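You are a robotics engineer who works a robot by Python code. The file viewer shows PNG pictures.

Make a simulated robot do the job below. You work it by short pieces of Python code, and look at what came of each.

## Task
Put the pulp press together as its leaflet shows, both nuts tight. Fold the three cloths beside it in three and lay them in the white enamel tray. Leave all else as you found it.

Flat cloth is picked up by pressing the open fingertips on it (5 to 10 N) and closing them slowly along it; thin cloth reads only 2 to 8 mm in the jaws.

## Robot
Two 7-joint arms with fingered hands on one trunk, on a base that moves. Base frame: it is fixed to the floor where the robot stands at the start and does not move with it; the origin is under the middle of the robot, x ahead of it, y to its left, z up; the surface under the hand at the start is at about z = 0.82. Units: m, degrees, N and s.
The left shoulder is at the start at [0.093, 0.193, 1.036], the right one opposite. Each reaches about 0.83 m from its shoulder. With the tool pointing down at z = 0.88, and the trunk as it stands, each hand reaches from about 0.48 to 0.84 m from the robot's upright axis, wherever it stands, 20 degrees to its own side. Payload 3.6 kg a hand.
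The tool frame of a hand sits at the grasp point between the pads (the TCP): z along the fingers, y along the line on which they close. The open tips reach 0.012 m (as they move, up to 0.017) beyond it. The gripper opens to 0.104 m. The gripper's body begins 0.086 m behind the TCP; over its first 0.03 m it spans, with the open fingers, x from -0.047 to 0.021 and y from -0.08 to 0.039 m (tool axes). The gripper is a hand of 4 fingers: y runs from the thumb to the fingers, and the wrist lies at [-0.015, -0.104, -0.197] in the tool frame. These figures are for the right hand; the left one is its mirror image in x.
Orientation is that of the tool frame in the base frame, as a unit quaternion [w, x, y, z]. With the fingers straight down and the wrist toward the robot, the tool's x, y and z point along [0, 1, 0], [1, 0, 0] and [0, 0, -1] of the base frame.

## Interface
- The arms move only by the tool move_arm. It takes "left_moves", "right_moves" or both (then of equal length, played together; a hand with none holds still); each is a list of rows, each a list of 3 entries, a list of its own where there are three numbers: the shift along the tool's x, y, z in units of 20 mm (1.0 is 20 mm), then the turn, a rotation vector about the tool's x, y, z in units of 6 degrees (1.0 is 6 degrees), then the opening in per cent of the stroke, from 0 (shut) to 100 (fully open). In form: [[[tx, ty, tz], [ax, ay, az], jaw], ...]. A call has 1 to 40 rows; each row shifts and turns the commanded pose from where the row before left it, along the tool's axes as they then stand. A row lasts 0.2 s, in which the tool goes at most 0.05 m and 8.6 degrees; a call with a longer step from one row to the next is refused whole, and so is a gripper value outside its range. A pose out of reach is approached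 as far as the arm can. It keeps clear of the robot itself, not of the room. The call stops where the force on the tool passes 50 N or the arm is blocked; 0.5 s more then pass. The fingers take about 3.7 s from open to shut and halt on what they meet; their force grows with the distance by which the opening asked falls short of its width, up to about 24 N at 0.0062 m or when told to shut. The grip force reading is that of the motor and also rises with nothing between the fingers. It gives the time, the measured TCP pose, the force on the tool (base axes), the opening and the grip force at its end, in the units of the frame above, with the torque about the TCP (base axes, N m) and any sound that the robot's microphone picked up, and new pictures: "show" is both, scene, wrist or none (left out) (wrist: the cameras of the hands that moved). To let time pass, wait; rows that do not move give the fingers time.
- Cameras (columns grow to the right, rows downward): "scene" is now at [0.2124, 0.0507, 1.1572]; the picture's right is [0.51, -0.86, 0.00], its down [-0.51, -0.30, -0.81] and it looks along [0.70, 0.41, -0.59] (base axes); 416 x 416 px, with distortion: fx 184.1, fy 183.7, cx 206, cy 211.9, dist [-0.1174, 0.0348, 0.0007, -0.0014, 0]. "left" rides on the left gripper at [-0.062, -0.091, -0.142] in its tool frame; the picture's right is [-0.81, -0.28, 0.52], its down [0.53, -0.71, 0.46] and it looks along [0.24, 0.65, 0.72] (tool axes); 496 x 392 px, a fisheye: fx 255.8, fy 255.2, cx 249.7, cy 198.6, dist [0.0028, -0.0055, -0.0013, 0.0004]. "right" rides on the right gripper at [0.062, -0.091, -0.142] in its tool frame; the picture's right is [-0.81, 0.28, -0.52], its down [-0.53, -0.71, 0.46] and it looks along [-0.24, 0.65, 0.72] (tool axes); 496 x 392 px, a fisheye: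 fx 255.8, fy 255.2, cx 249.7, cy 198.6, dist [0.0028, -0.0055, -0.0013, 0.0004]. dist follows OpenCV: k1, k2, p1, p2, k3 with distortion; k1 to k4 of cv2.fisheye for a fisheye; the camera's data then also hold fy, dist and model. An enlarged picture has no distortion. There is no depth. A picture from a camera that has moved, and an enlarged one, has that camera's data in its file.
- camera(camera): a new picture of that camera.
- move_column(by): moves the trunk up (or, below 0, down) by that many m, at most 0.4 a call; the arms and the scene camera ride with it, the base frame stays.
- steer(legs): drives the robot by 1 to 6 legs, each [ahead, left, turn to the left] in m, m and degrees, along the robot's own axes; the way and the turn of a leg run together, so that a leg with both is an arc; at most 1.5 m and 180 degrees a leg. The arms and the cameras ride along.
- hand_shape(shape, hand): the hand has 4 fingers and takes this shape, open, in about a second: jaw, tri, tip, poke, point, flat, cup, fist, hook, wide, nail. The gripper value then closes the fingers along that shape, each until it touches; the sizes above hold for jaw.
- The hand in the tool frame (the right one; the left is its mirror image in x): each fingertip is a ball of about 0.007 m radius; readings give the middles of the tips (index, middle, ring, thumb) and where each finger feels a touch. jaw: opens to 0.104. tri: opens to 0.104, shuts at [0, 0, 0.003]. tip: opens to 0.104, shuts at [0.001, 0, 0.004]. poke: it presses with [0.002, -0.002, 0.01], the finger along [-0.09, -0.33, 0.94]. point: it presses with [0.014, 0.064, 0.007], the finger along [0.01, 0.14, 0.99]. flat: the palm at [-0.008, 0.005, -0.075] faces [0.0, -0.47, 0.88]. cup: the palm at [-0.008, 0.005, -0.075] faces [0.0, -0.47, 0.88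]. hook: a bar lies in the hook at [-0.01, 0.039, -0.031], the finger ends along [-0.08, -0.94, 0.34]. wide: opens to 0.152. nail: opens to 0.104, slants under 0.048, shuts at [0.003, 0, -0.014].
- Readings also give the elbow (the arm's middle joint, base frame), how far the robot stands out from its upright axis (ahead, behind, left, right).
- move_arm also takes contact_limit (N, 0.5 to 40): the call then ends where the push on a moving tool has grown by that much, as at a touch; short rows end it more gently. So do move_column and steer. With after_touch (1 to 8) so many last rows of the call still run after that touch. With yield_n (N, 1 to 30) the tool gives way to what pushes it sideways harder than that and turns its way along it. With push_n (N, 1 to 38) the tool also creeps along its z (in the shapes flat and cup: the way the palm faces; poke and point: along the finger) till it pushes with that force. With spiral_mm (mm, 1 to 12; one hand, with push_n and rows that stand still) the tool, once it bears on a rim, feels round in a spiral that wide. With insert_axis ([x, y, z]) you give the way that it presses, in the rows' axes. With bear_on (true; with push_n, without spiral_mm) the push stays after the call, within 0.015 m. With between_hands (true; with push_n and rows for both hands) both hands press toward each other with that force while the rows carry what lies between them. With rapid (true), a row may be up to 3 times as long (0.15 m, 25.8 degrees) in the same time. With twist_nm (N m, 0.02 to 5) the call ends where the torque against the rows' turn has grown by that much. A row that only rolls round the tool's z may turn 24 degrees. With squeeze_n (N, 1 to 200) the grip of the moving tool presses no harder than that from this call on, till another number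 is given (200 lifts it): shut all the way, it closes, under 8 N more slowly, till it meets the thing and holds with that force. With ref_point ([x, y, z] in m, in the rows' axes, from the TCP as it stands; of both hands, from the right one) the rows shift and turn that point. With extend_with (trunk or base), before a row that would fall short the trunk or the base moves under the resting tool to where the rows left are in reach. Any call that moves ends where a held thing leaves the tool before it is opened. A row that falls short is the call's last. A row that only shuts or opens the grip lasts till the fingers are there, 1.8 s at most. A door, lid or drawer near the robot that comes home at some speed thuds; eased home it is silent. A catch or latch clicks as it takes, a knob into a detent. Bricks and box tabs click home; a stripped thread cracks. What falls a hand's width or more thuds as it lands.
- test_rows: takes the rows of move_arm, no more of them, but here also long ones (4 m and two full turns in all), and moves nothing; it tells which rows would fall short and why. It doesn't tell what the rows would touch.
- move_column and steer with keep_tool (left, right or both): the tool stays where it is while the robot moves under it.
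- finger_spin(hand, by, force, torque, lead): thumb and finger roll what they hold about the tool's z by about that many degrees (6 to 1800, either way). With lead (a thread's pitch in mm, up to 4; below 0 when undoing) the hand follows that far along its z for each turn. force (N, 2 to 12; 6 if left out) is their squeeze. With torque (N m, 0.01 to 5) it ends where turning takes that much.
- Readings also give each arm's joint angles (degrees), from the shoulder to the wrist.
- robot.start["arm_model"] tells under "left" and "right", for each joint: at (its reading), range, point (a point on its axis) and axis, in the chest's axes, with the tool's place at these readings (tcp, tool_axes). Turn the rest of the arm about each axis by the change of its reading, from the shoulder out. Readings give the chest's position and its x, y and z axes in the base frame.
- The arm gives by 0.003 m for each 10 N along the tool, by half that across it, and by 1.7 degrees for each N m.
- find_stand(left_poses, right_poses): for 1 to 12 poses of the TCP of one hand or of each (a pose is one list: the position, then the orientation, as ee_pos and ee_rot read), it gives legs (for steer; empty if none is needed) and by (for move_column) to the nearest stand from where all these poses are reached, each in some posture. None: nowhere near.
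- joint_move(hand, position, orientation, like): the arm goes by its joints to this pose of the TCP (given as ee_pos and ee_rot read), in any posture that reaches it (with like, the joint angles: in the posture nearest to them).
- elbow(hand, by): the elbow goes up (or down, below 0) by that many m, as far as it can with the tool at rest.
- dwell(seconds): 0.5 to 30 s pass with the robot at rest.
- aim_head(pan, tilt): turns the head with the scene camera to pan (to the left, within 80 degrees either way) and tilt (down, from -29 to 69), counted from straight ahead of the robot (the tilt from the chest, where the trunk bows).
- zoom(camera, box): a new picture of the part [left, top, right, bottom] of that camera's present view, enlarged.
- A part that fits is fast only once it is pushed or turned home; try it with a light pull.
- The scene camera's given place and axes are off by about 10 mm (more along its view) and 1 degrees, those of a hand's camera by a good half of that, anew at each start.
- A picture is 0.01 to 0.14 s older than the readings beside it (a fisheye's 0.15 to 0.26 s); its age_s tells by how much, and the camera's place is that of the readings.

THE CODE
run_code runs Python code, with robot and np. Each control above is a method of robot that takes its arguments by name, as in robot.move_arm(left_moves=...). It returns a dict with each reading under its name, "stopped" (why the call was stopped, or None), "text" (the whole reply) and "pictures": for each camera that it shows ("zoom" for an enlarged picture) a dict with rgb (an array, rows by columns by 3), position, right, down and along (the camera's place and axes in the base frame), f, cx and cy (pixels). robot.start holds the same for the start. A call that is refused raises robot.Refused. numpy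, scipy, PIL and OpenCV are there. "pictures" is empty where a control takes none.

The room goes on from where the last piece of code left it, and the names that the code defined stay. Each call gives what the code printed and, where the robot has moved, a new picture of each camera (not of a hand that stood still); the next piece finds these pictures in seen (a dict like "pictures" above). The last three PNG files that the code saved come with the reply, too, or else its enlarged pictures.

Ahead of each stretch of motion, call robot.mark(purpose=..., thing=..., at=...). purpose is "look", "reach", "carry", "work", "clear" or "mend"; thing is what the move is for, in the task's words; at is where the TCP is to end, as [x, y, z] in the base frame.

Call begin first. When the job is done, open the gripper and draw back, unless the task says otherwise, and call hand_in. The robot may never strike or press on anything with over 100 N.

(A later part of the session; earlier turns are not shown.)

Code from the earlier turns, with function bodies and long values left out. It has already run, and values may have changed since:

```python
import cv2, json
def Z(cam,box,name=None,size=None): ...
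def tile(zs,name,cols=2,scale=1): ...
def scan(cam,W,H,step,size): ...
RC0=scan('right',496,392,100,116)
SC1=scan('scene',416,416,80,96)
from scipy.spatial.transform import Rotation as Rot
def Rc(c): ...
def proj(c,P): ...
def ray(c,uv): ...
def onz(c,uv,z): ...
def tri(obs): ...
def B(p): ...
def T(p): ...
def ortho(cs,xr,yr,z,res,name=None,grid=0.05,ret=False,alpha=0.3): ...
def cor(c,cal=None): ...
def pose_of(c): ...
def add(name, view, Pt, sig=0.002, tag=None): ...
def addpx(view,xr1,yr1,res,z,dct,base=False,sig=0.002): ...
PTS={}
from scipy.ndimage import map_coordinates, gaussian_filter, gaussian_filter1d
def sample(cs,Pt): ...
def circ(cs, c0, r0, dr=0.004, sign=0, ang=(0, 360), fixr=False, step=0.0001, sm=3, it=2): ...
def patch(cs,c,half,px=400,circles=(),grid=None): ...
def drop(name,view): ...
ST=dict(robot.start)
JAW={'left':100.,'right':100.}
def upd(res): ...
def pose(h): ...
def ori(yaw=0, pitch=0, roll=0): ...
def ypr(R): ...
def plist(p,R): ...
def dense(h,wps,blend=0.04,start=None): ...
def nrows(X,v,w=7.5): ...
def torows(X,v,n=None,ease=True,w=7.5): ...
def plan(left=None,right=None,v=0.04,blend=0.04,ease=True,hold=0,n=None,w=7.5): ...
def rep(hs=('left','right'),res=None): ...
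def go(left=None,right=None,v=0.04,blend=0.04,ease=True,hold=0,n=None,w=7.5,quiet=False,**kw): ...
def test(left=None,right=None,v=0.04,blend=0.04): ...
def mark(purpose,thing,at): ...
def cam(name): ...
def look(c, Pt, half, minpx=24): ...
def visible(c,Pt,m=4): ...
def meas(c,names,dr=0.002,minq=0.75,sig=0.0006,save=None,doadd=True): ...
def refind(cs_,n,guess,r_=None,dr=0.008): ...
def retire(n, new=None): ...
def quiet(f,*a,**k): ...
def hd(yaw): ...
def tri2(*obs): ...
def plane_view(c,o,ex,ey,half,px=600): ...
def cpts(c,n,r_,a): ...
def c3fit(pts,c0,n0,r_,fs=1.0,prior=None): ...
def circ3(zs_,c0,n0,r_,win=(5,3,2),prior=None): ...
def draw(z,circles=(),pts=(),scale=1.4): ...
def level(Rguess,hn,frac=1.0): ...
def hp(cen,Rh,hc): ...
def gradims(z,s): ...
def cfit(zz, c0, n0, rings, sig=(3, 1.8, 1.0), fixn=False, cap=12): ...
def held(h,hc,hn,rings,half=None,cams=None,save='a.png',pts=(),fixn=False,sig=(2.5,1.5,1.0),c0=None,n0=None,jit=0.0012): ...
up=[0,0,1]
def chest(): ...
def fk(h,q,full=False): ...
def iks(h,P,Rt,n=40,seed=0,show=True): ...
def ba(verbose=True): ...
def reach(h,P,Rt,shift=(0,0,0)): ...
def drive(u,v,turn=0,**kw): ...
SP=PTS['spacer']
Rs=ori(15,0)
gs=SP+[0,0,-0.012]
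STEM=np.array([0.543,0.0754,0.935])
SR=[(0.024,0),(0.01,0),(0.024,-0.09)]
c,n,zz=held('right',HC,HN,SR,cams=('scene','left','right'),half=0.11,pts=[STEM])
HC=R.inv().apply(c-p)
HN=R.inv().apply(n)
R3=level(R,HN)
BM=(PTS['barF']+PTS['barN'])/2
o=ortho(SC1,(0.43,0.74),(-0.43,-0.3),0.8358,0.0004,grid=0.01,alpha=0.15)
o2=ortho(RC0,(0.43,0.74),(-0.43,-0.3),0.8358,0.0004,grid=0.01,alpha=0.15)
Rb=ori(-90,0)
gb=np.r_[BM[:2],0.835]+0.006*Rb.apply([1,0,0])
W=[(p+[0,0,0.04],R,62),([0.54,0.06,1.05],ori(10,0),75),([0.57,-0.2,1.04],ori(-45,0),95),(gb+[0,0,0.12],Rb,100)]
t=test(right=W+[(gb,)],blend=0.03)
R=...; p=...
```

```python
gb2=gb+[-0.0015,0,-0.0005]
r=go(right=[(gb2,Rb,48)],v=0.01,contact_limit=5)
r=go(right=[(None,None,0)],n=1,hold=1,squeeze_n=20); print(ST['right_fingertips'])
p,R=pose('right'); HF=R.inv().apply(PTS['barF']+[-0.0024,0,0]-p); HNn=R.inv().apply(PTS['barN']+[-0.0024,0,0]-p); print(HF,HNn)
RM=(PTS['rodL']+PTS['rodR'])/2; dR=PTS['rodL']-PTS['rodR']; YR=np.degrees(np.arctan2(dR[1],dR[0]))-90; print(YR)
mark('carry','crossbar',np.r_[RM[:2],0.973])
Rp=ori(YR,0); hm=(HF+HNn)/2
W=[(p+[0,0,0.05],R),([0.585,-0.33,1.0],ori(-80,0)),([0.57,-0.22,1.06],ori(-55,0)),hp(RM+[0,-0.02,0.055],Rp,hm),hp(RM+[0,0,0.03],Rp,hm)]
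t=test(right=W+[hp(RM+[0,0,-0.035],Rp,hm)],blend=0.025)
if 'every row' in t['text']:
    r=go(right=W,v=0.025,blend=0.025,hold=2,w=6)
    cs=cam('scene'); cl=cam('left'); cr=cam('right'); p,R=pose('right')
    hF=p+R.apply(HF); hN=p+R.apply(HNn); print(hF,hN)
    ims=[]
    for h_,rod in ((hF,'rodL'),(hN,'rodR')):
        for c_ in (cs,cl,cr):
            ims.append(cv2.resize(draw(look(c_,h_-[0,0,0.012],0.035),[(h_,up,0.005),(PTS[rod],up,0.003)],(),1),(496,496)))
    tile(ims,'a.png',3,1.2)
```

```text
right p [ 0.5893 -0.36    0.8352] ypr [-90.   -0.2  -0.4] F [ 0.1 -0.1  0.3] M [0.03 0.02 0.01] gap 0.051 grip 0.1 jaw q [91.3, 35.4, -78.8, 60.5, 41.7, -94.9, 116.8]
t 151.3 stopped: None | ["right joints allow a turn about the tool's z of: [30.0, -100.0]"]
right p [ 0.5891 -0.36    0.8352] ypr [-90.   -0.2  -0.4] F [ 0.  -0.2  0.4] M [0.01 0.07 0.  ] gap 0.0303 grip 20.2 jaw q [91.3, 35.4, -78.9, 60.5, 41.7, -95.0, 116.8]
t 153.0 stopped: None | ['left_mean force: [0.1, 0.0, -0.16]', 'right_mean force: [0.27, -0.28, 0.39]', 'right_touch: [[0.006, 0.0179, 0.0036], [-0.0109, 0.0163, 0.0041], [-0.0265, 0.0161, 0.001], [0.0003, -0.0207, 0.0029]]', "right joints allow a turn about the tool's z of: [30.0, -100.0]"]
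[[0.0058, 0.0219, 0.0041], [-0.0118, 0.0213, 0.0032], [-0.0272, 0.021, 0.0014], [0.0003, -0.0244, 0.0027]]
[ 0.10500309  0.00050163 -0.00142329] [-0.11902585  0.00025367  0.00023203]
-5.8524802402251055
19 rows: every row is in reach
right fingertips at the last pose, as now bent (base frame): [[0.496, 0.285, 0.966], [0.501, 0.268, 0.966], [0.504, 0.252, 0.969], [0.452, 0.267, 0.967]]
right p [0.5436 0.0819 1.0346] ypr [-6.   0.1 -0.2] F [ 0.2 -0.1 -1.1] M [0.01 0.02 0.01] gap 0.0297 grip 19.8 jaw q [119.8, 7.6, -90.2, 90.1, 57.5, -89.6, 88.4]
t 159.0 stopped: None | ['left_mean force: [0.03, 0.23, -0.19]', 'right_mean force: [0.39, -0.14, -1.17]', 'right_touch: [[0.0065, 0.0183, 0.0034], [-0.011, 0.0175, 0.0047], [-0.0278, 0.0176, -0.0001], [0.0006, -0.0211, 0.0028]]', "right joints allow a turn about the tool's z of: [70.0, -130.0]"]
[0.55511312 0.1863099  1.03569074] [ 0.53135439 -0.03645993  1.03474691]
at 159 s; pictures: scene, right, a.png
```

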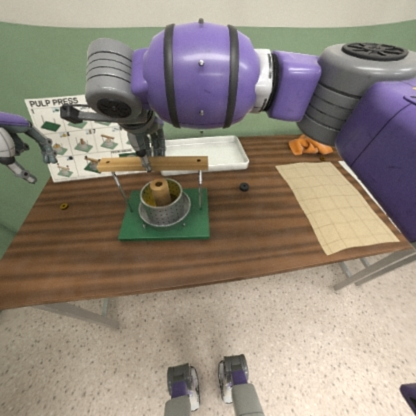

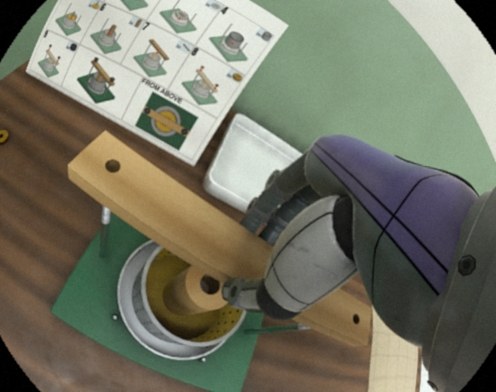

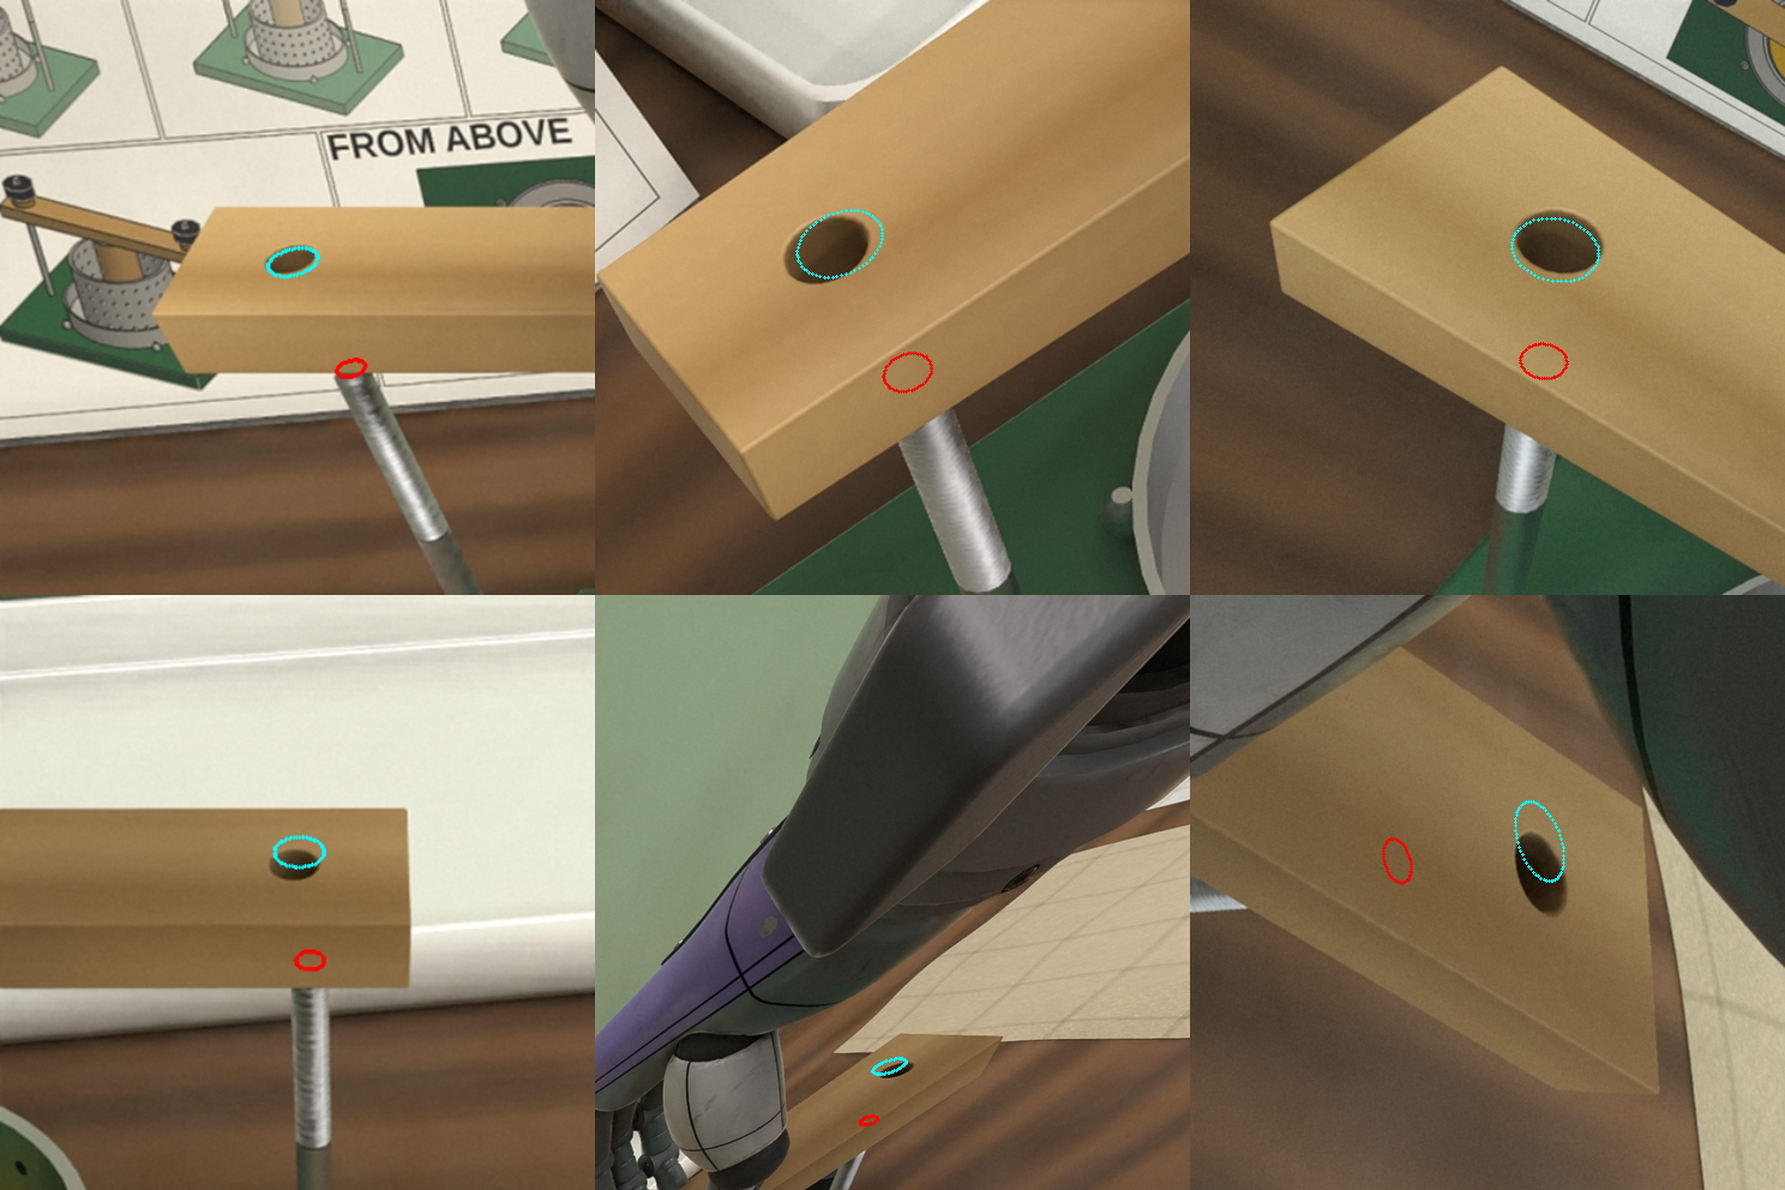

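```python
def locate(cams,guess,r_,dr=0.004,half=None,minq=0.6,verbose=True):
    obs=[];ims=[]
    for c_ in cams:
        z=look(c_,guess,half or r_+0.012); best=None
        for o in ((0,0),(1,0),(-1,0),(0,1),(0,-1),(1,1),(-1,-1),(1,-1),(-1,1)):
            f=circ([z],np.array(guess)+[o[0]*dr,o[1]*dr,0],r_,dr=min(0.003,r_*0.6),it=3)
            s=f[2]-200*abs(f[1]-r_)
            if best is None or s>best[0]: best=(s,f)
            if s>0.93: break
        f=best[1]; ims.append(patch([z],f[0],r_*1.2+0.005,250,[f[1]]))
        if verbose: print('  ',c_['cam'],np.round(f[0],4),f[1:])
        if best[0]>minq: obs.append((z,proj(cor(z),B(f[0]))[0]))
    if len(obs)<2: return None,ims
    P,e=tri2(*obs); print(np.round(P,4),e); return P,ims
def rodline(c_,rod,z0,z1):
    # sideways offset of the rod's outline from its expected axis, as this camera sees it
    z=look(c_,np.r_[rod[:2],(z0+z1)/2],0.03); o=T(cor(c_)['position']); d=rod[:2]-o[:2]; d/=np.linalg.norm(d); e=np.array([-d[1],d[0],0])
    s=np.arange(-0.008,0.008,0.00005); zs_=np.linspace(z0,z1,40)
    v=np.nanmean(sample([z],np.r_[rod[:2],0]+s[None,:,None]*e+zs_[:,None,None]*np.array([0,0,1.])),0)
    g=np.linalg.norm(gaussian_filter1d(v,3,axis=0,order=1),axis=1)
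    a=s[(s<-0.0025)][g[s<-0.0025].argmax()]; b=s[s>0.0025][g[s>0.0025].argmax()]
    return np.round(e[:2],2),round((a+b)/2*1000,2),round((b-a)*1000,1)
PF,i1=locate((cs,cl,cr),hF,0.005); PN,i2=locate((cs,cl,cr),hN+[-0.003,0,0],0.005)
for rod in ('rodL','rodR'):
    print(rod,PTS[rod],[rodline(c_,PTS[rod],0.972,0.984) for c_ in (cs,cl,cr)])
tile(i1+i2,'a.png',6)
```

```text
scene [0.5561 0.1869 1.0357] (0.00501, 1.0, 120)
   left [0.5557 0.1879 1.0357] (0.00501, 1.0, 120)
   right [0.5564 0.1865 1.0357] (0.00503, 1.0, 120)
[0.557  0.1872 1.0347] [0.0004, 0.0004, 0.0004]
   scene [ 0.5274 -0.0348  1.0347] (0.00496, 1.0, 120)
   left [ 0.5271 -0.0338  1.0347] (0.00502, 0.98, 120)
   right [ 0.527  -0.0359  1.0347] (0.00508, 1.0, 120)
[ 0.527  -0.0347  1.0349] [0.0001, 0.0007, 0.0007]
rodL [0.55380152 0.18486922 1.00795487] [(array([-0.42,  0.91]), -0.6, 6.3), (array([0.4 , 0.91]), 0.4, 8.1), (array([-0.37,  0.93]), -0.35, 8.1)]
rodR [ 0.53095649 -0.03800525  1.00803612] [(array([0.11, 0.99]), 0.32, 8.0), (array([0.91, 0.41]), -0.03, 7.9), (array([0.95, 0.31]), -0.58, 8.7)]
at 159 s; pictures: a.png
```

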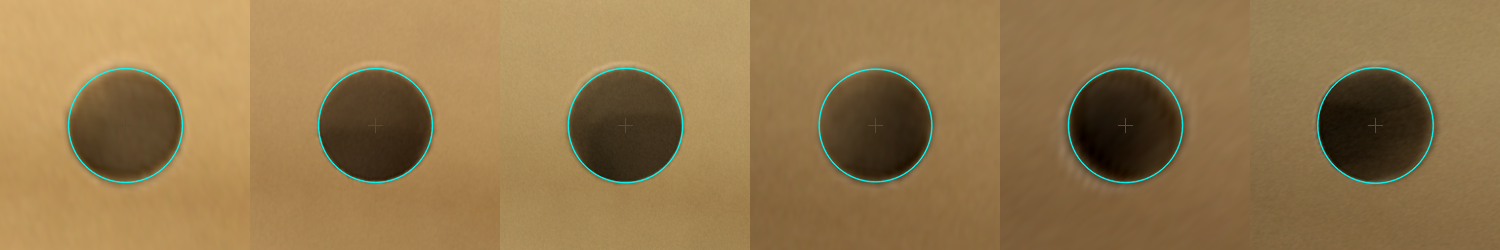

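```python
RL=np.array([0.5542,0.1850,1.008]); RR=np.array([0.5309,-0.0377,1.008]); RM=(RL+RR)/2
def baralign(PF,PN,z):
    p,R=pose('right'); a=PF-PN; b=RL-RR
    dy=np.arctan2(b[1],b[0])-np.arctan2(a[1],a[0]); Rn=Rot.from_euler('z',dy)*R
    hm=R.inv().apply((PF+PN)/2-p); print('turn',np.degrees(dy),'shift',(RM-(PF+PN)/2)[:2])
    return hp(np.r_[RM[:2],z],Rn,hm)
r=go(right=[baralign(PF+[0,0.0002,0],PN+[0,0.0003,0],1.0285)],n=3,hold=2)
cs=cam('scene'); cl=cam('left')
PF,i1=locate((cs,cl),np.r_[RL[:2],1.0285],0.005,dr=0.002); PN,i2=locate((cs,cl),np.r_[RR[:2],1.0285],0.005,dr=0.002)
print(PF-RL,PN-RR)
tile(i1+i2,'a.png',6)
```

```text
turn 1.7250674862055342 shift [ 0.00053852 -0.0028413 ]
right p [0.5435 0.0791 1.0284] ypr [-4.5  0.1 -0.2] F [ 0.6 -0.1 -0.7] M [0.02 0.1  0.02] gap 0.0297 grip 20.7 jaw q [119.1, 8.7, -90.5, 91.2, 56.8, -88.4, 87.4]
t 160.1 stopped: None | ['left_mean force: [0.11, 0.31, -0.07]', 'right_mean force: [0.6, 0.26, -0.7]', 'right_touch: [[0.0056, 0.0176, 0.0034], [-0.0104, 0.0166, 0.0035], [-0.0272, 0.0175, -0.0001], [0.0001, -0.0209, 0.003]]', "right joints allow a turn about the tool's z of: [70.0, -130.0]"]
   scene [0.5548 0.1851 1.0285] (0.00503, 1.0, 120)
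   left [0.5541 0.1838 1.0285] (0.00506, 1.0, 120)
[0.553  0.1843 1.0298] [0.0, 0.0]
   scene [ 0.5305 -0.0382  1.0285] (0.00498, 1.0, 120)
   left [ 0.5304 -0.0392  1.0285] (0.00503, 0.97, 120)
[ 0.5299 -0.0382  1.0291] [0.0001, 0.0001]
[-0.00119083 -0.00071587  0.02177374] [-0.00101047 -0.00046668  0.02107921]
at 160 s; pictures: scene, right, a.png
```

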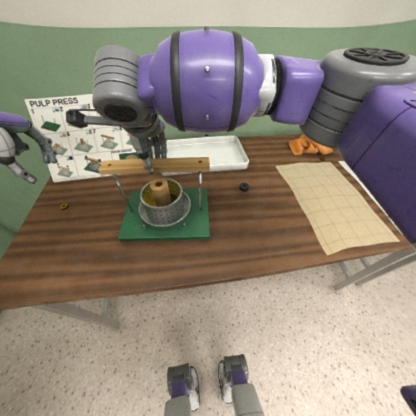

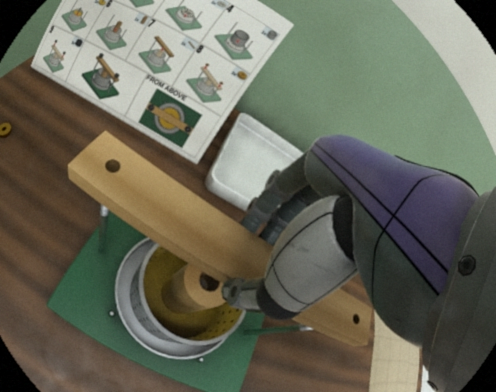

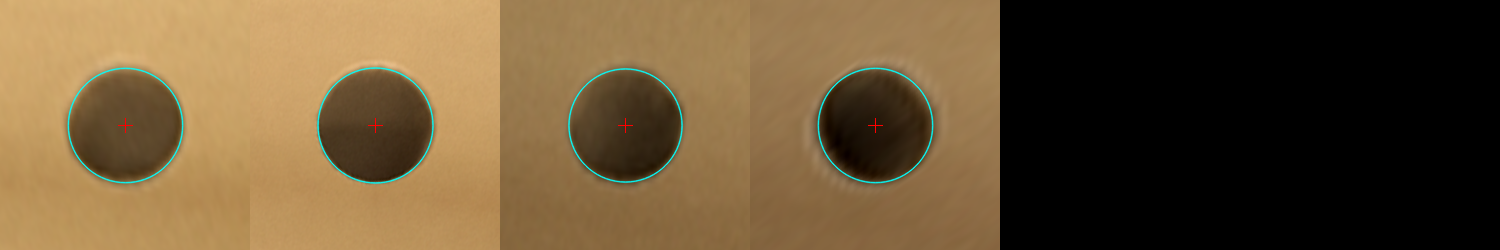

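```python
p,R=pose('right'); d=np.array([0.0006,0.0005,0]); hF=R.inv().apply(PF-p); hN=R.inv().apply(PN-p)
r=go(right=[(p+d+[0,0,-0.004],),(p+d+[0,0,-0.06],)],v=0.005,blend=0.002,contact_limit=6)
p,R=pose('right'); print(p+R.apply(hF),p+R.apply(hN))
cs=cam('scene'); cl=cam('left')
tile([look(cs,RM-[0,0,0.04],0.15),look(cl,RM-[0,0,0.04],0.13)],'a.png',2,1.4)
```

```text
right p [0.5447 0.0795 0.973 ] ypr [-4.5  0.1 -0.2] F [ 0.5 -0.4  1.3] M [0.05 0.05 0.04] gap 0.0297 grip 19.6 jaw q [114.1, 8.3, -94.5, 90.6, 51.7, -84.6, 90.2]
t 163.8 stopped: stopped in row 15 (right hand): the force on the tool changed by as much as was asked; the commanded pose now lies on the row's line, as far along as the tool got | ['right_touch: [[0.0058, 0.0167, 0.0033], [-0.0108, 0.017, 0.0038], [-0.0281, 0.0158, 0.0002], [-0.0005, -0.0214, 0.0033]]', "right joints allow a turn about the tool's z of: [80.0, -130.0]", "stopped in row 15 (right hand): the force on the tool changed by as much as was asked; the commanded pose now lies on the row's line, as far along as the tool got"]
[0.55423147 0.18466623 0.97437374] [ 0.53111183 -0.03778458  0.97367921]
at 164 s; pictures: scene, right, a.png
```

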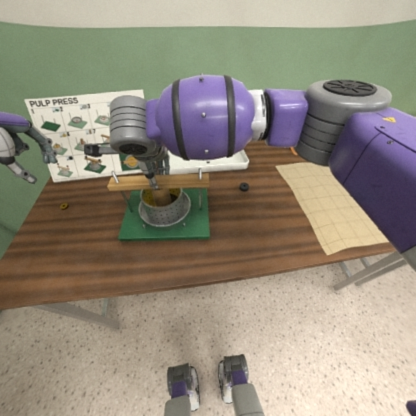

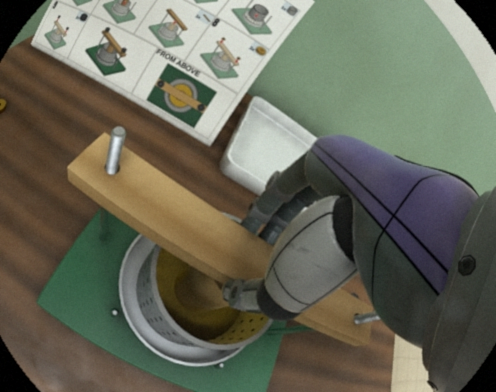

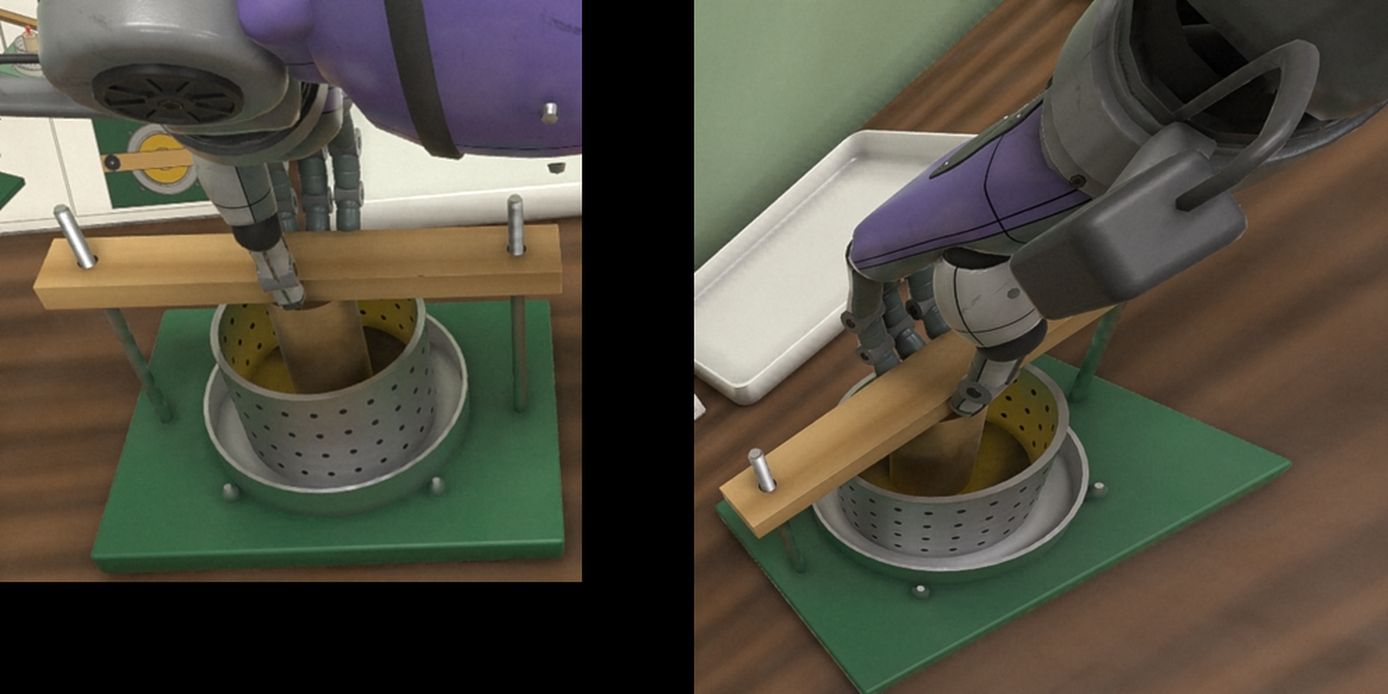

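```python
mark('clear','crossbar',[0.50,-0.17,1.08])
r=go(right=[(None,None,52)],n=1,hold=1,quiet=True,squeeze_n=200)
r=upd(robot.hand_shape(shape='nail',hand='left')); JAW['left']=100; print(ST['left_fingertips'],ST['left_finger_gap'])
p,R=pose('right'); WS=PTS['wL']; Rw=ori(10,0); gw=np.r_[WS[:2],0.86]
WR=[(p+[0,0,0.04],R,55),([0.535,0.06,1.07],ori(0,0)),([0.50,-0.17,1.08],ori(15,0))]
WL=[([0.58,0.41,1.03],ori(5,0),60),(gw+[0,0,0.05],Rw,38),(gw,Rw,35)]
mark('reach','washer',np.r_[WS[:2],0.83])
t=test(left=WL+[(gw-[0,0,0.04],)],right=WR,blend=0.03)
if 'every row' in t['text']:
    r=go(left=WL,right=WR,v=0.025,blend=0.03,hold=4); print(ST['left_fingertips'])
    cs=cam('scene'); cl=cam('left'); cr=cam('right'); p,R=pose('left'); tips=p+R.apply(ST['left_fingertips'])
    meas(cl,['wL'],dr=0.003,doadd=False)
    tile([draw(look(c_,WS+[0,0,0.03],0.06),[(WS,up,0.013)],tips,1.3) for c_ in (cs,cl,cr)],'a.png',3)
```

```text
[[-0.0006, 0.0582, 0.0018], [0.0093, -0.0045, -0.0426], [0.0249, -0.0071, -0.0556], [0.0003, -0.0583, 0.0009]] 0.0969
12 rows: every row is in reach
left fingertips at the last pose, as now bent (base frame): [[0.474, 0.674, 0.818], [0.416, 0.65, 0.864], [0.405, 0.662, 0.876], [0.373, 0.613, 0.819]]
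right fingertips at the last pose, as now bent (base frame): [[0.552, 0.048, 1.076], [0.562, 0.034, 1.076], [0.572, 0.021, 1.08], [0.5, 0.002, 1.077]]
left p [0.6292 0.4454 0.86  ] ypr [ 9.8 -0.1 -0.1] F [0.2 0.3 0.1] M [-0.05  0.04 -0.01] gap 0.036 grip 0.0 nail q [112.0, 54.4, -116.4, 61.1, 86.2, -28.9, 26.2]
right p [ 0.5003 -0.1705  1.08  ] ypr [15.   0.  -0.3] F [ 0.2 -0.3  0.4] M [0.02 0.06 0.04] gap 0.0564 grip 0.1 jaw q [121.3, 59.6, -82.6, 119.8, 72.0, -73.9, 47.7]
t 170.5 stopped: None | ['left_mean force: [0.09, 0.31, -0.07]', 'right_mean force: [0.28, -0.07, 0.43]', "left joints allow a turn about the tool's z of: [0.0, -80.0]", "right joints allow a turn about the tool's z of: [150.0, -190.0]"]
[[-0.0013, 0.0246, -0.0136], [0.0083, -0.0038, -0.0472], [0.0244, -0.0069, -0.0546], [-0.0024, -0.0259, -0.0146]]
left wL d [0.2 0.5] (0.01299, 0.87, 120) ok
at 171 s; pictures: scene, right, left, a.png
```

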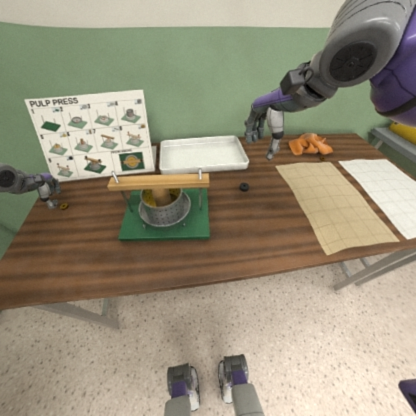

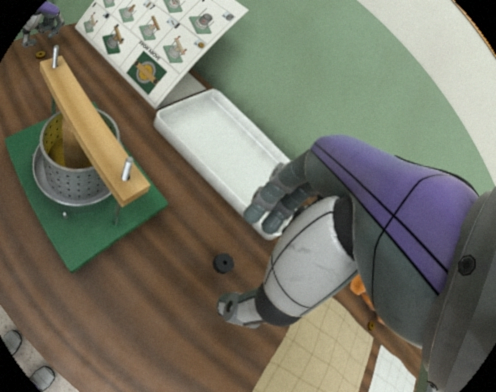

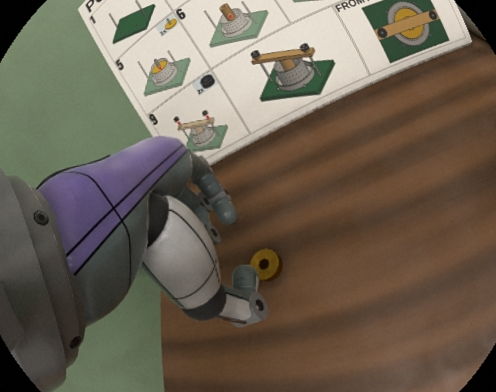

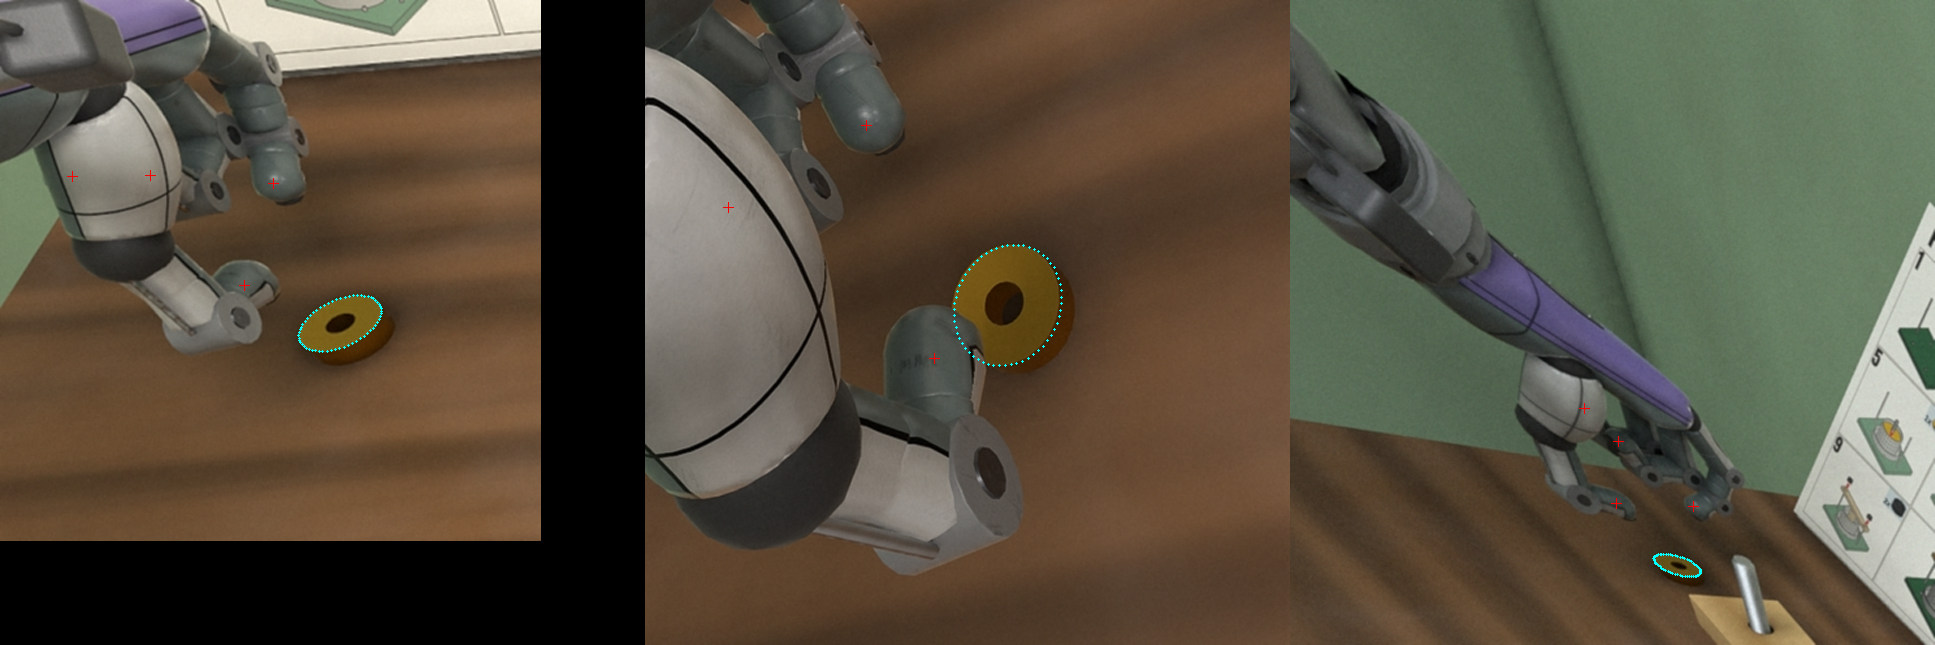

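```python
def nailpick(h,P,Rw,lift=0.04,sq=5,zt=0.82):
    tp=np.array(ST[h+'_fingertips']); mid=(tp[0]+tp[3])/2
    g=np.r_[P[:2],zt+0.007+0.004]-Rw.apply(mid)
    kw=lambda w:{h:w}
    r=go(**kw([(g+[0,0,0.012],Rw),(g,Rw)]),v=0.012,blend=0.004,quiet=True)
    j=JAW[h]; still=lambda n,j:{h+'_moves':[[[0,0,0],[0,0,0],j]]*n}
    r=upd(robot.move_arm(**still(5,j),push_n=3)); rep([h],r)
    r=upd(robot.move_arm(**still(2,0),push_n=3,squeeze_n=sq)); JAW[h]=0; rep([h],r); print(ST[h+'_fingertips'])
    p,R=pose(h); return p,R
WS=PTS['wL']+[0.0002,0.0004,0]
p0,R0=nailpick('left',WS,Rw)
mark('carry','washer',RL+[0,0,-0.025])
r=go(left=[(p0+[0,0,0.04],)],v=0.008,ease=False,hold=2); print(ST['left_fingertips'])
cs=cam('scene'); cl=cam('left'); cr=cam('right'); p,R=pose('left')
tile([look(c_,p+[0,0,0.012],0.035) for c_ in (cs,cl,cr)],'a.png',3,1.3)
```

```text
left p [0.6303 0.4482 0.813 ] ypr [10.3  0.1 -0.2] F [0.6 0.1 3.4] M [-0.04  0.04 -0.01] gap 0.036 grip 0.0 nail q [103.9, 50.5, -113.8, 53.3, 89.2, -24.0, 22.8]
t 173.5 stopped: None | ['left_mean force: [0.12, 0.49, 1.22]', 'left_touch: [[-0.0056, 0.021, -0.0069], -, -, [-0.0011, -0.0257, -0.0069]]', 'right_mean force: [0.28, -0.14, 0.37]', "left joints allow a turn about the tool's z of: [0.0, 0.0]"]
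left p [0.6303 0.4484 0.813 ] ypr [10.3 -0.  -0.2] F [-0.2  0.7  3.4] M [-0.02 -0.03  0.02] gap 0.0204 grip 4.9 nail q [103.9, 50.5, -113.8, 53.3, 89.3, -24.1, 22.8]
t 175.2 stopped: None | ['left_mean force: [-0.02, 0.62, 2.67]', 'left_touch: [[-0.0012, 0.0128, -0.0101], -, -, [-0.0031, -0.0133, -0.0145]]', 'right_mean force: [0.25, -0.15, 0.35]', "left joints allow a turn about the tool's z of: [0.0, 0.0]"]
[[-0.0033, 0.0169, -0.0135], [0.01, -0.0033, -0.0528], [0.0248, -0.0071, -0.0609], [-0.0034, -0.0182, -0.0158]]
left p [0.63   0.4485 0.8522] ypr [10.3 -0.1 -0.1] F [-0.   0.4 -0.4] M [-0.07 -0.02 -0.03] gap 0.0195 grip 5.2 nail q [109.3, 54.1, -113.5, 59.4, 85.4, -29.0, 25.7]
t 177.0 stopped: None | ['left_mean force: [-0.11, 0.4, -0.42]', 'left_touch: [[-0.0017, 0.0116, -0.0122], -, -, [-0.0028, -0.0126, -0.0141]]', 'right_mean force: [0.2, -0.11, 0.41]', "left joints allow a turn about the tool's z of: [0.0, 0.0]"]
[[-0.0033, 0.0169, -0.0135], [0.0094, -0.002, -0.0577], [0.0249, -0.0049, -0.0646], [-0.0034, -0.0182, -0.0158]]
at 177 s; pictures: scene, left, a.png
```

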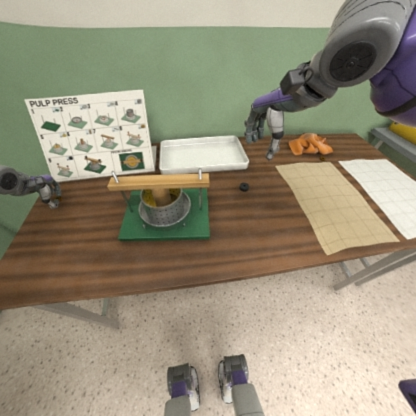

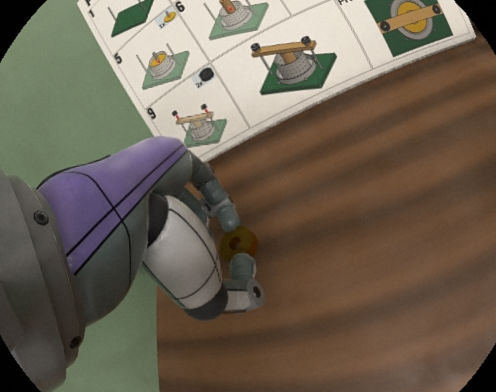

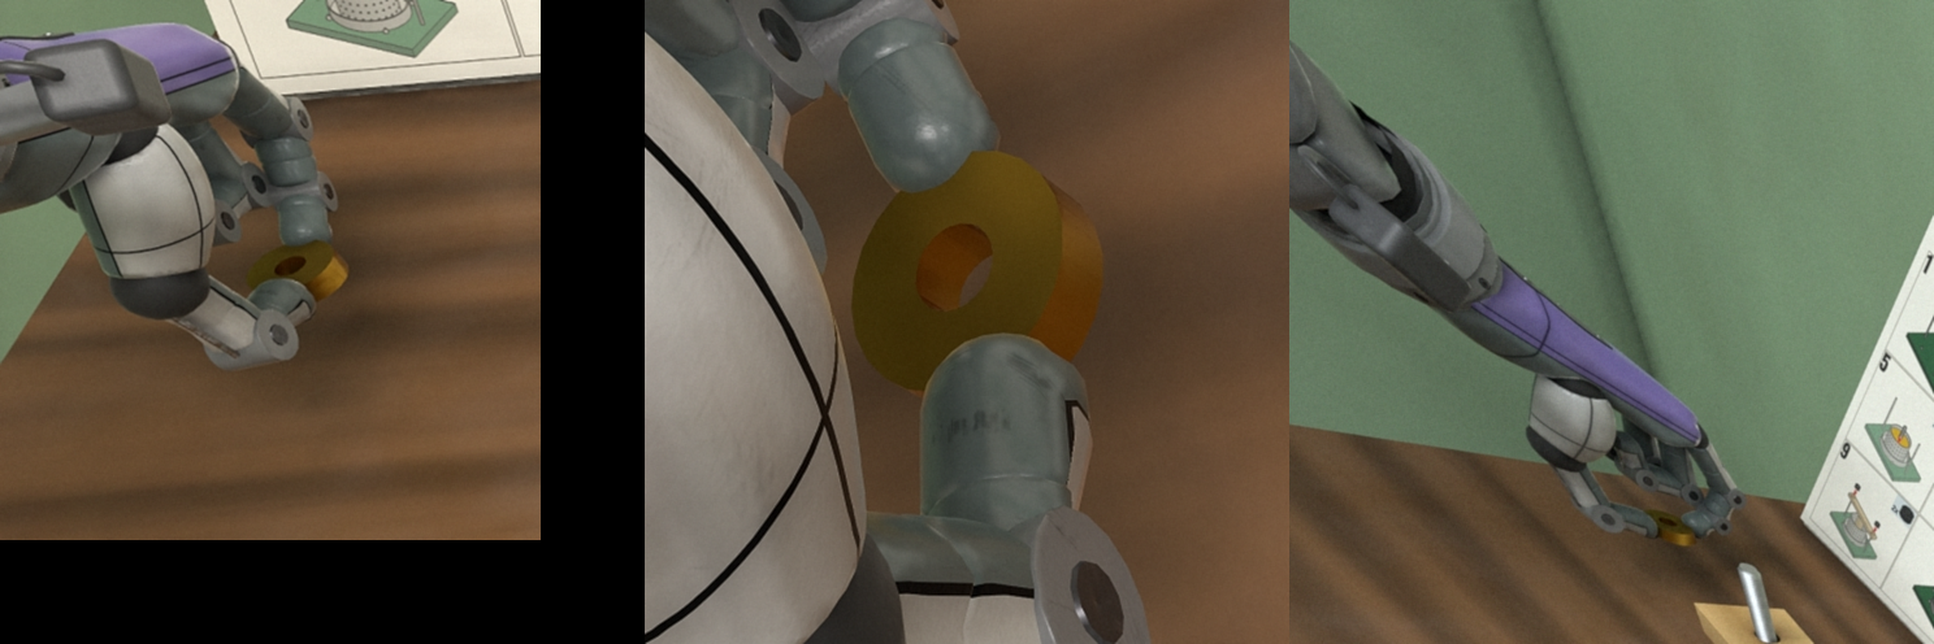

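```python
WRg=[(0.013,0),(0.0046,0)]
c,n,zz=held('left',[-0.002,0,-0.0148],[0,0,-1],WRg,cams=('scene','left'),half=0.025,sig=(6,3,1.5),save='b.png',jit=0.001)
HC=R.inv().apply(c-p); HN=R.inv().apply(n); print(HC,HN)
R3=level(ori(-6,0),HN); print(ypr(R3))
W=[hp(c+[-0.01,-0.02,0.12],R,HC),hp([0.58,0.28,1.055],R3,HC),hp(RL+[0,0.01,0.045],R3,HC),hp(RL+[0,0,0.017],R3,HC)]
t=test(left=W+[hp(RL+[0,0,-0.026],R3,HC)],blend=0.02)
if 'every row' in t['text']:
    r=go(left=W,v=0.025,blend=0.02,hold=2)
    c,n,zz=held('left',HC,HN,WRg,cams=('scene','left','right'),half=0.03,sig=(4,2,1.2),pts=[RL],jit=0.001)
    print(c-0.008*n-RL,[rodline(cam(k),RL,0.98,0.995) for k in ('scene','left','right')])
```

```text
centre [0.6309 0.4465 0.8662] n [0.024 0.005 1.   ] tilt 1.4 q [0.637, 0.637, 0.637, 0.637, 0.637] off the guess [ 0.5 -0.  -0.8]
[-0.00213514  0.00053294 -0.01401479] [-0.00000357  0.02231796 -0.99975092]
[-6.   1.3 -0. ]
14 rows: every row is in reach
left fingertips at the last pose, as now bent (base frame): [[0.465, 0.376, 0.981], [0.442, 0.383, 1.024], [0.435, 0.397, 1.031], [0.431, 0.367, 0.981]]
left p [0.5531 0.1863 1.0097] ypr [-6.1  1.4  0.2] F [ 0.2  0.3 -0.1] M [-0.04  0.05 -0.02] gap 0.0192 grip 4.9 nail q [133.1, 53.3, -112.3, 111.4, 63.0, -56.9, 62.5]
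t 181.3 stopped: None | ['left_mean force: [0.37, 0.44, -0.4]', 'left_touch: [[-0.0011, 0.011, -0.0109], -, -, [-0.0026, -0.0128, -0.0143]]', 'right_mean force: [0.14, -0.06, 0.34]', "left joints allow a turn about the tool's z of: [180.0, -150.0]"]
centre [0.5515 0.184  1.0245] n [-0.028 -0.009  1.   ] tilt 1.7 q [0.58, 0.58, 0.58, 0.58, 0.58] off the guess [-1.5 -0.1  0.8]
[-0.00244183 -0.00090783  0.00848364] [(array([-0.42,  0.91]), 0.3, 8.0), (array([-0.47,  0.88]), 0.27, 7.9), (array([-0.91,  0.42]), 0.07, 7.9)]
at 181 s; pictures: scene, left, b.png, a.png
```

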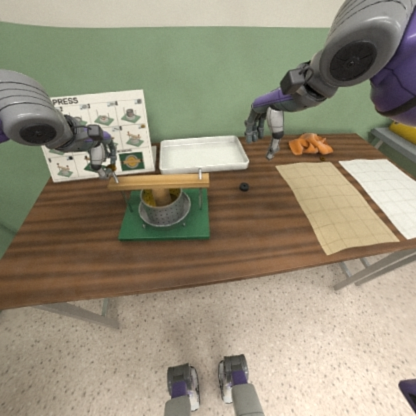

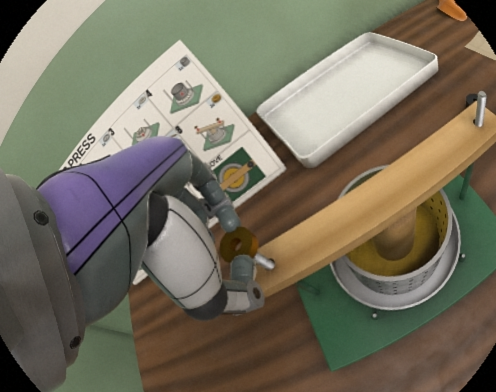

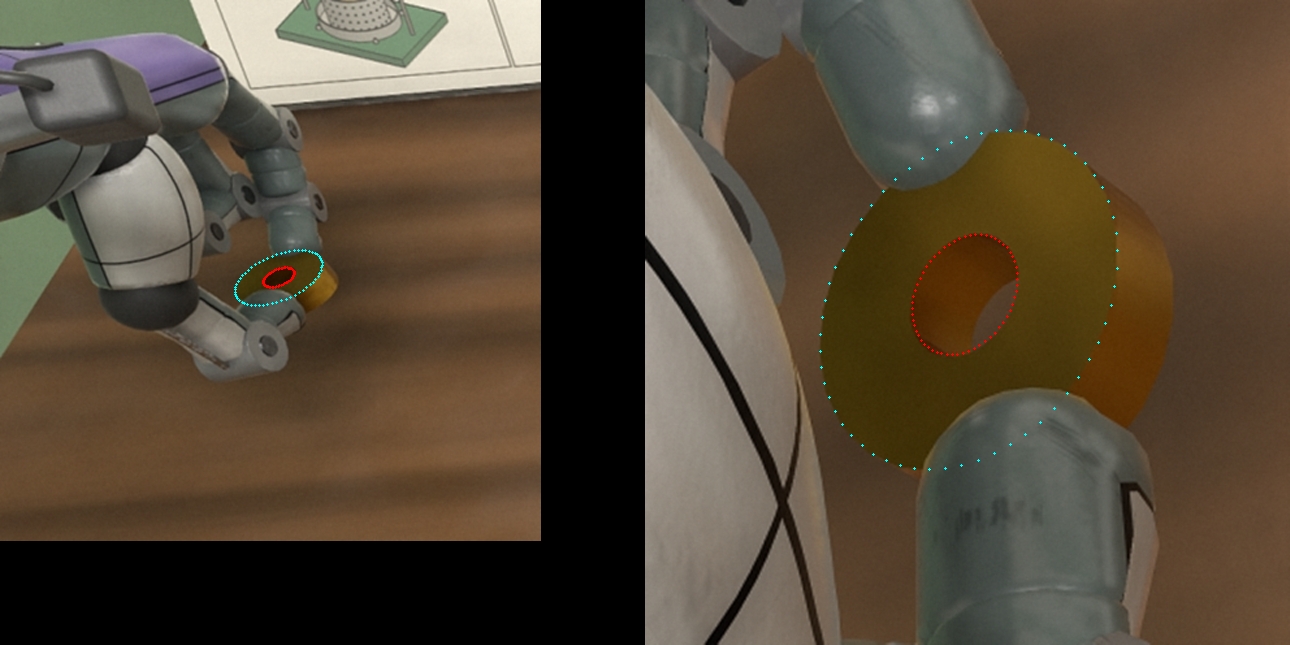

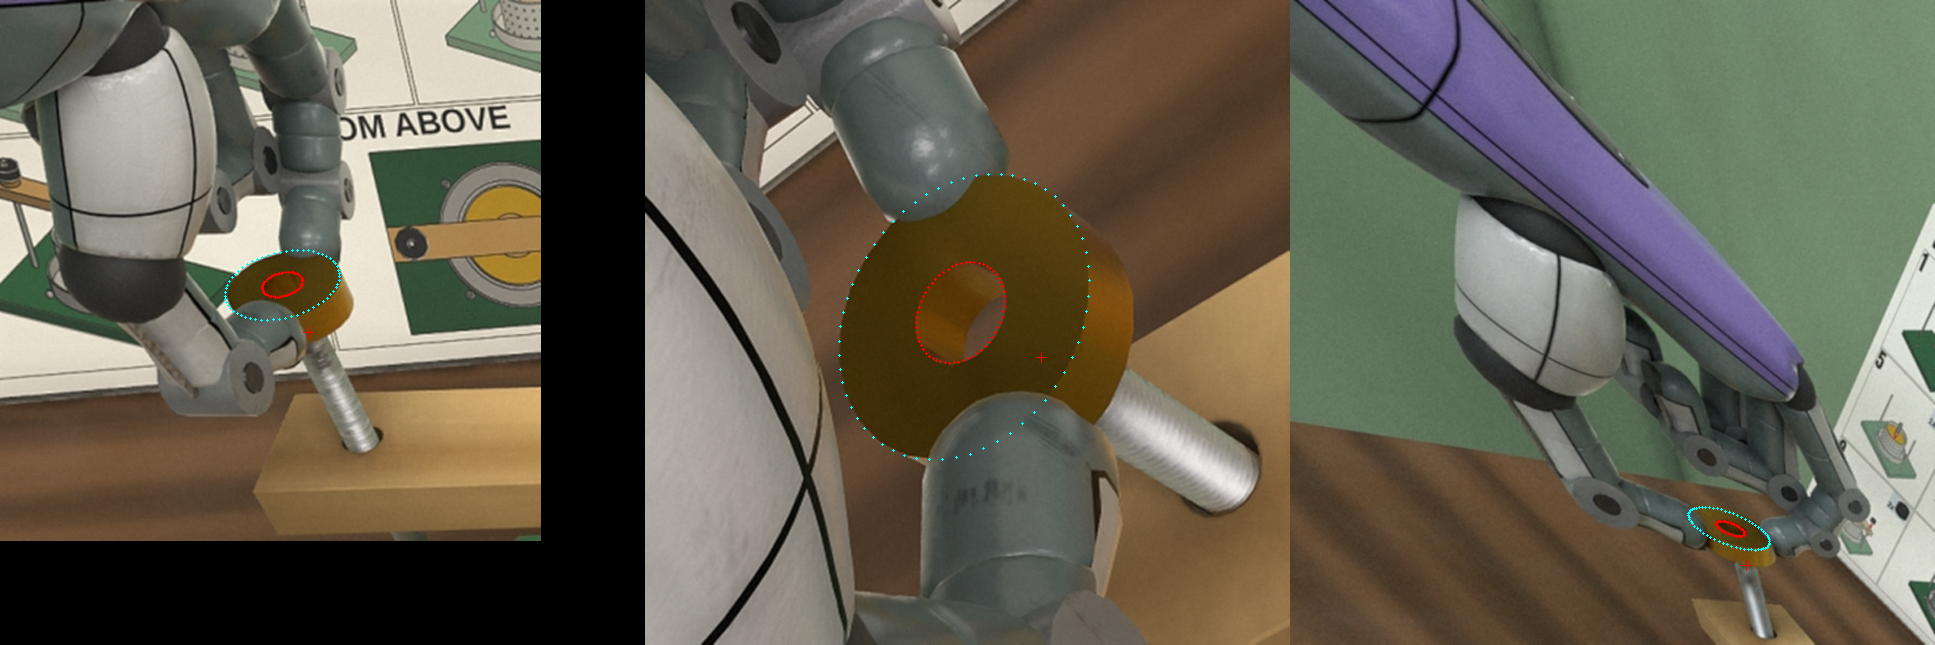

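```python
RL=RL+[0.0001,0.0003,0]
p,R=pose('left'); HC=R.inv().apply(c-p); HN=R.inv().apply(n); R3=level(R,HN,0.7)
r=go(left=[hp(RL+[0,0,0.012],R3,HC)],n=3,hold=2)
c,n,zz=held('left',HC,HN,WRg,cams=('scene','left','right'),half=0.03,sig=(3,2,1.2),pts=[RL],jit=0.001)
off=c-0.008*n-RL
print(off,[rodline(cam(k),RL,0.98,0.995) for k in ('scene','left','right')])
```

```text
left p [0.5561 0.1879 1.0055] ypr [-6.   0.4 -0.3] F [ 0.1  0.3 -0.6] M [-0.04  0.01  0.  ] gap 0.0192 grip 4.9 nail q [132.6, 52.9, -112.2, 109.7, 64.6, -56.3, 61.0]
t 182.4 stopped: None | ['left_mean force: [0.04, 0.33, -0.65]', 'left_touch: [[-0.0008, 0.0106, -0.0108], -, -, [-0.0027, -0.0137, -0.0139]]', 'right_mean force: [0.15, -0.09, 0.29]', "left joints allow a turn about the tool's z of: [150.0, -150.0]"]
centre [0.5554 0.186  1.0198] n [-0.015 -0.006  1.   ] tilt 0.9 q [0.612, 0.612, 0.612, 0.612, 0.612] off the guess [ 0.5  0.3 -0.5]
[0.00119658 0.00072266 0.00379272] [(array([-0.42,  0.91]), 0.07, 7.9), (array([-0.48,  0.88]), 0.35, 7.9), (array([-0.91,  0.42]), 0.1, 7.9)]
at 182 s; pictures: scene, left, a.png
```

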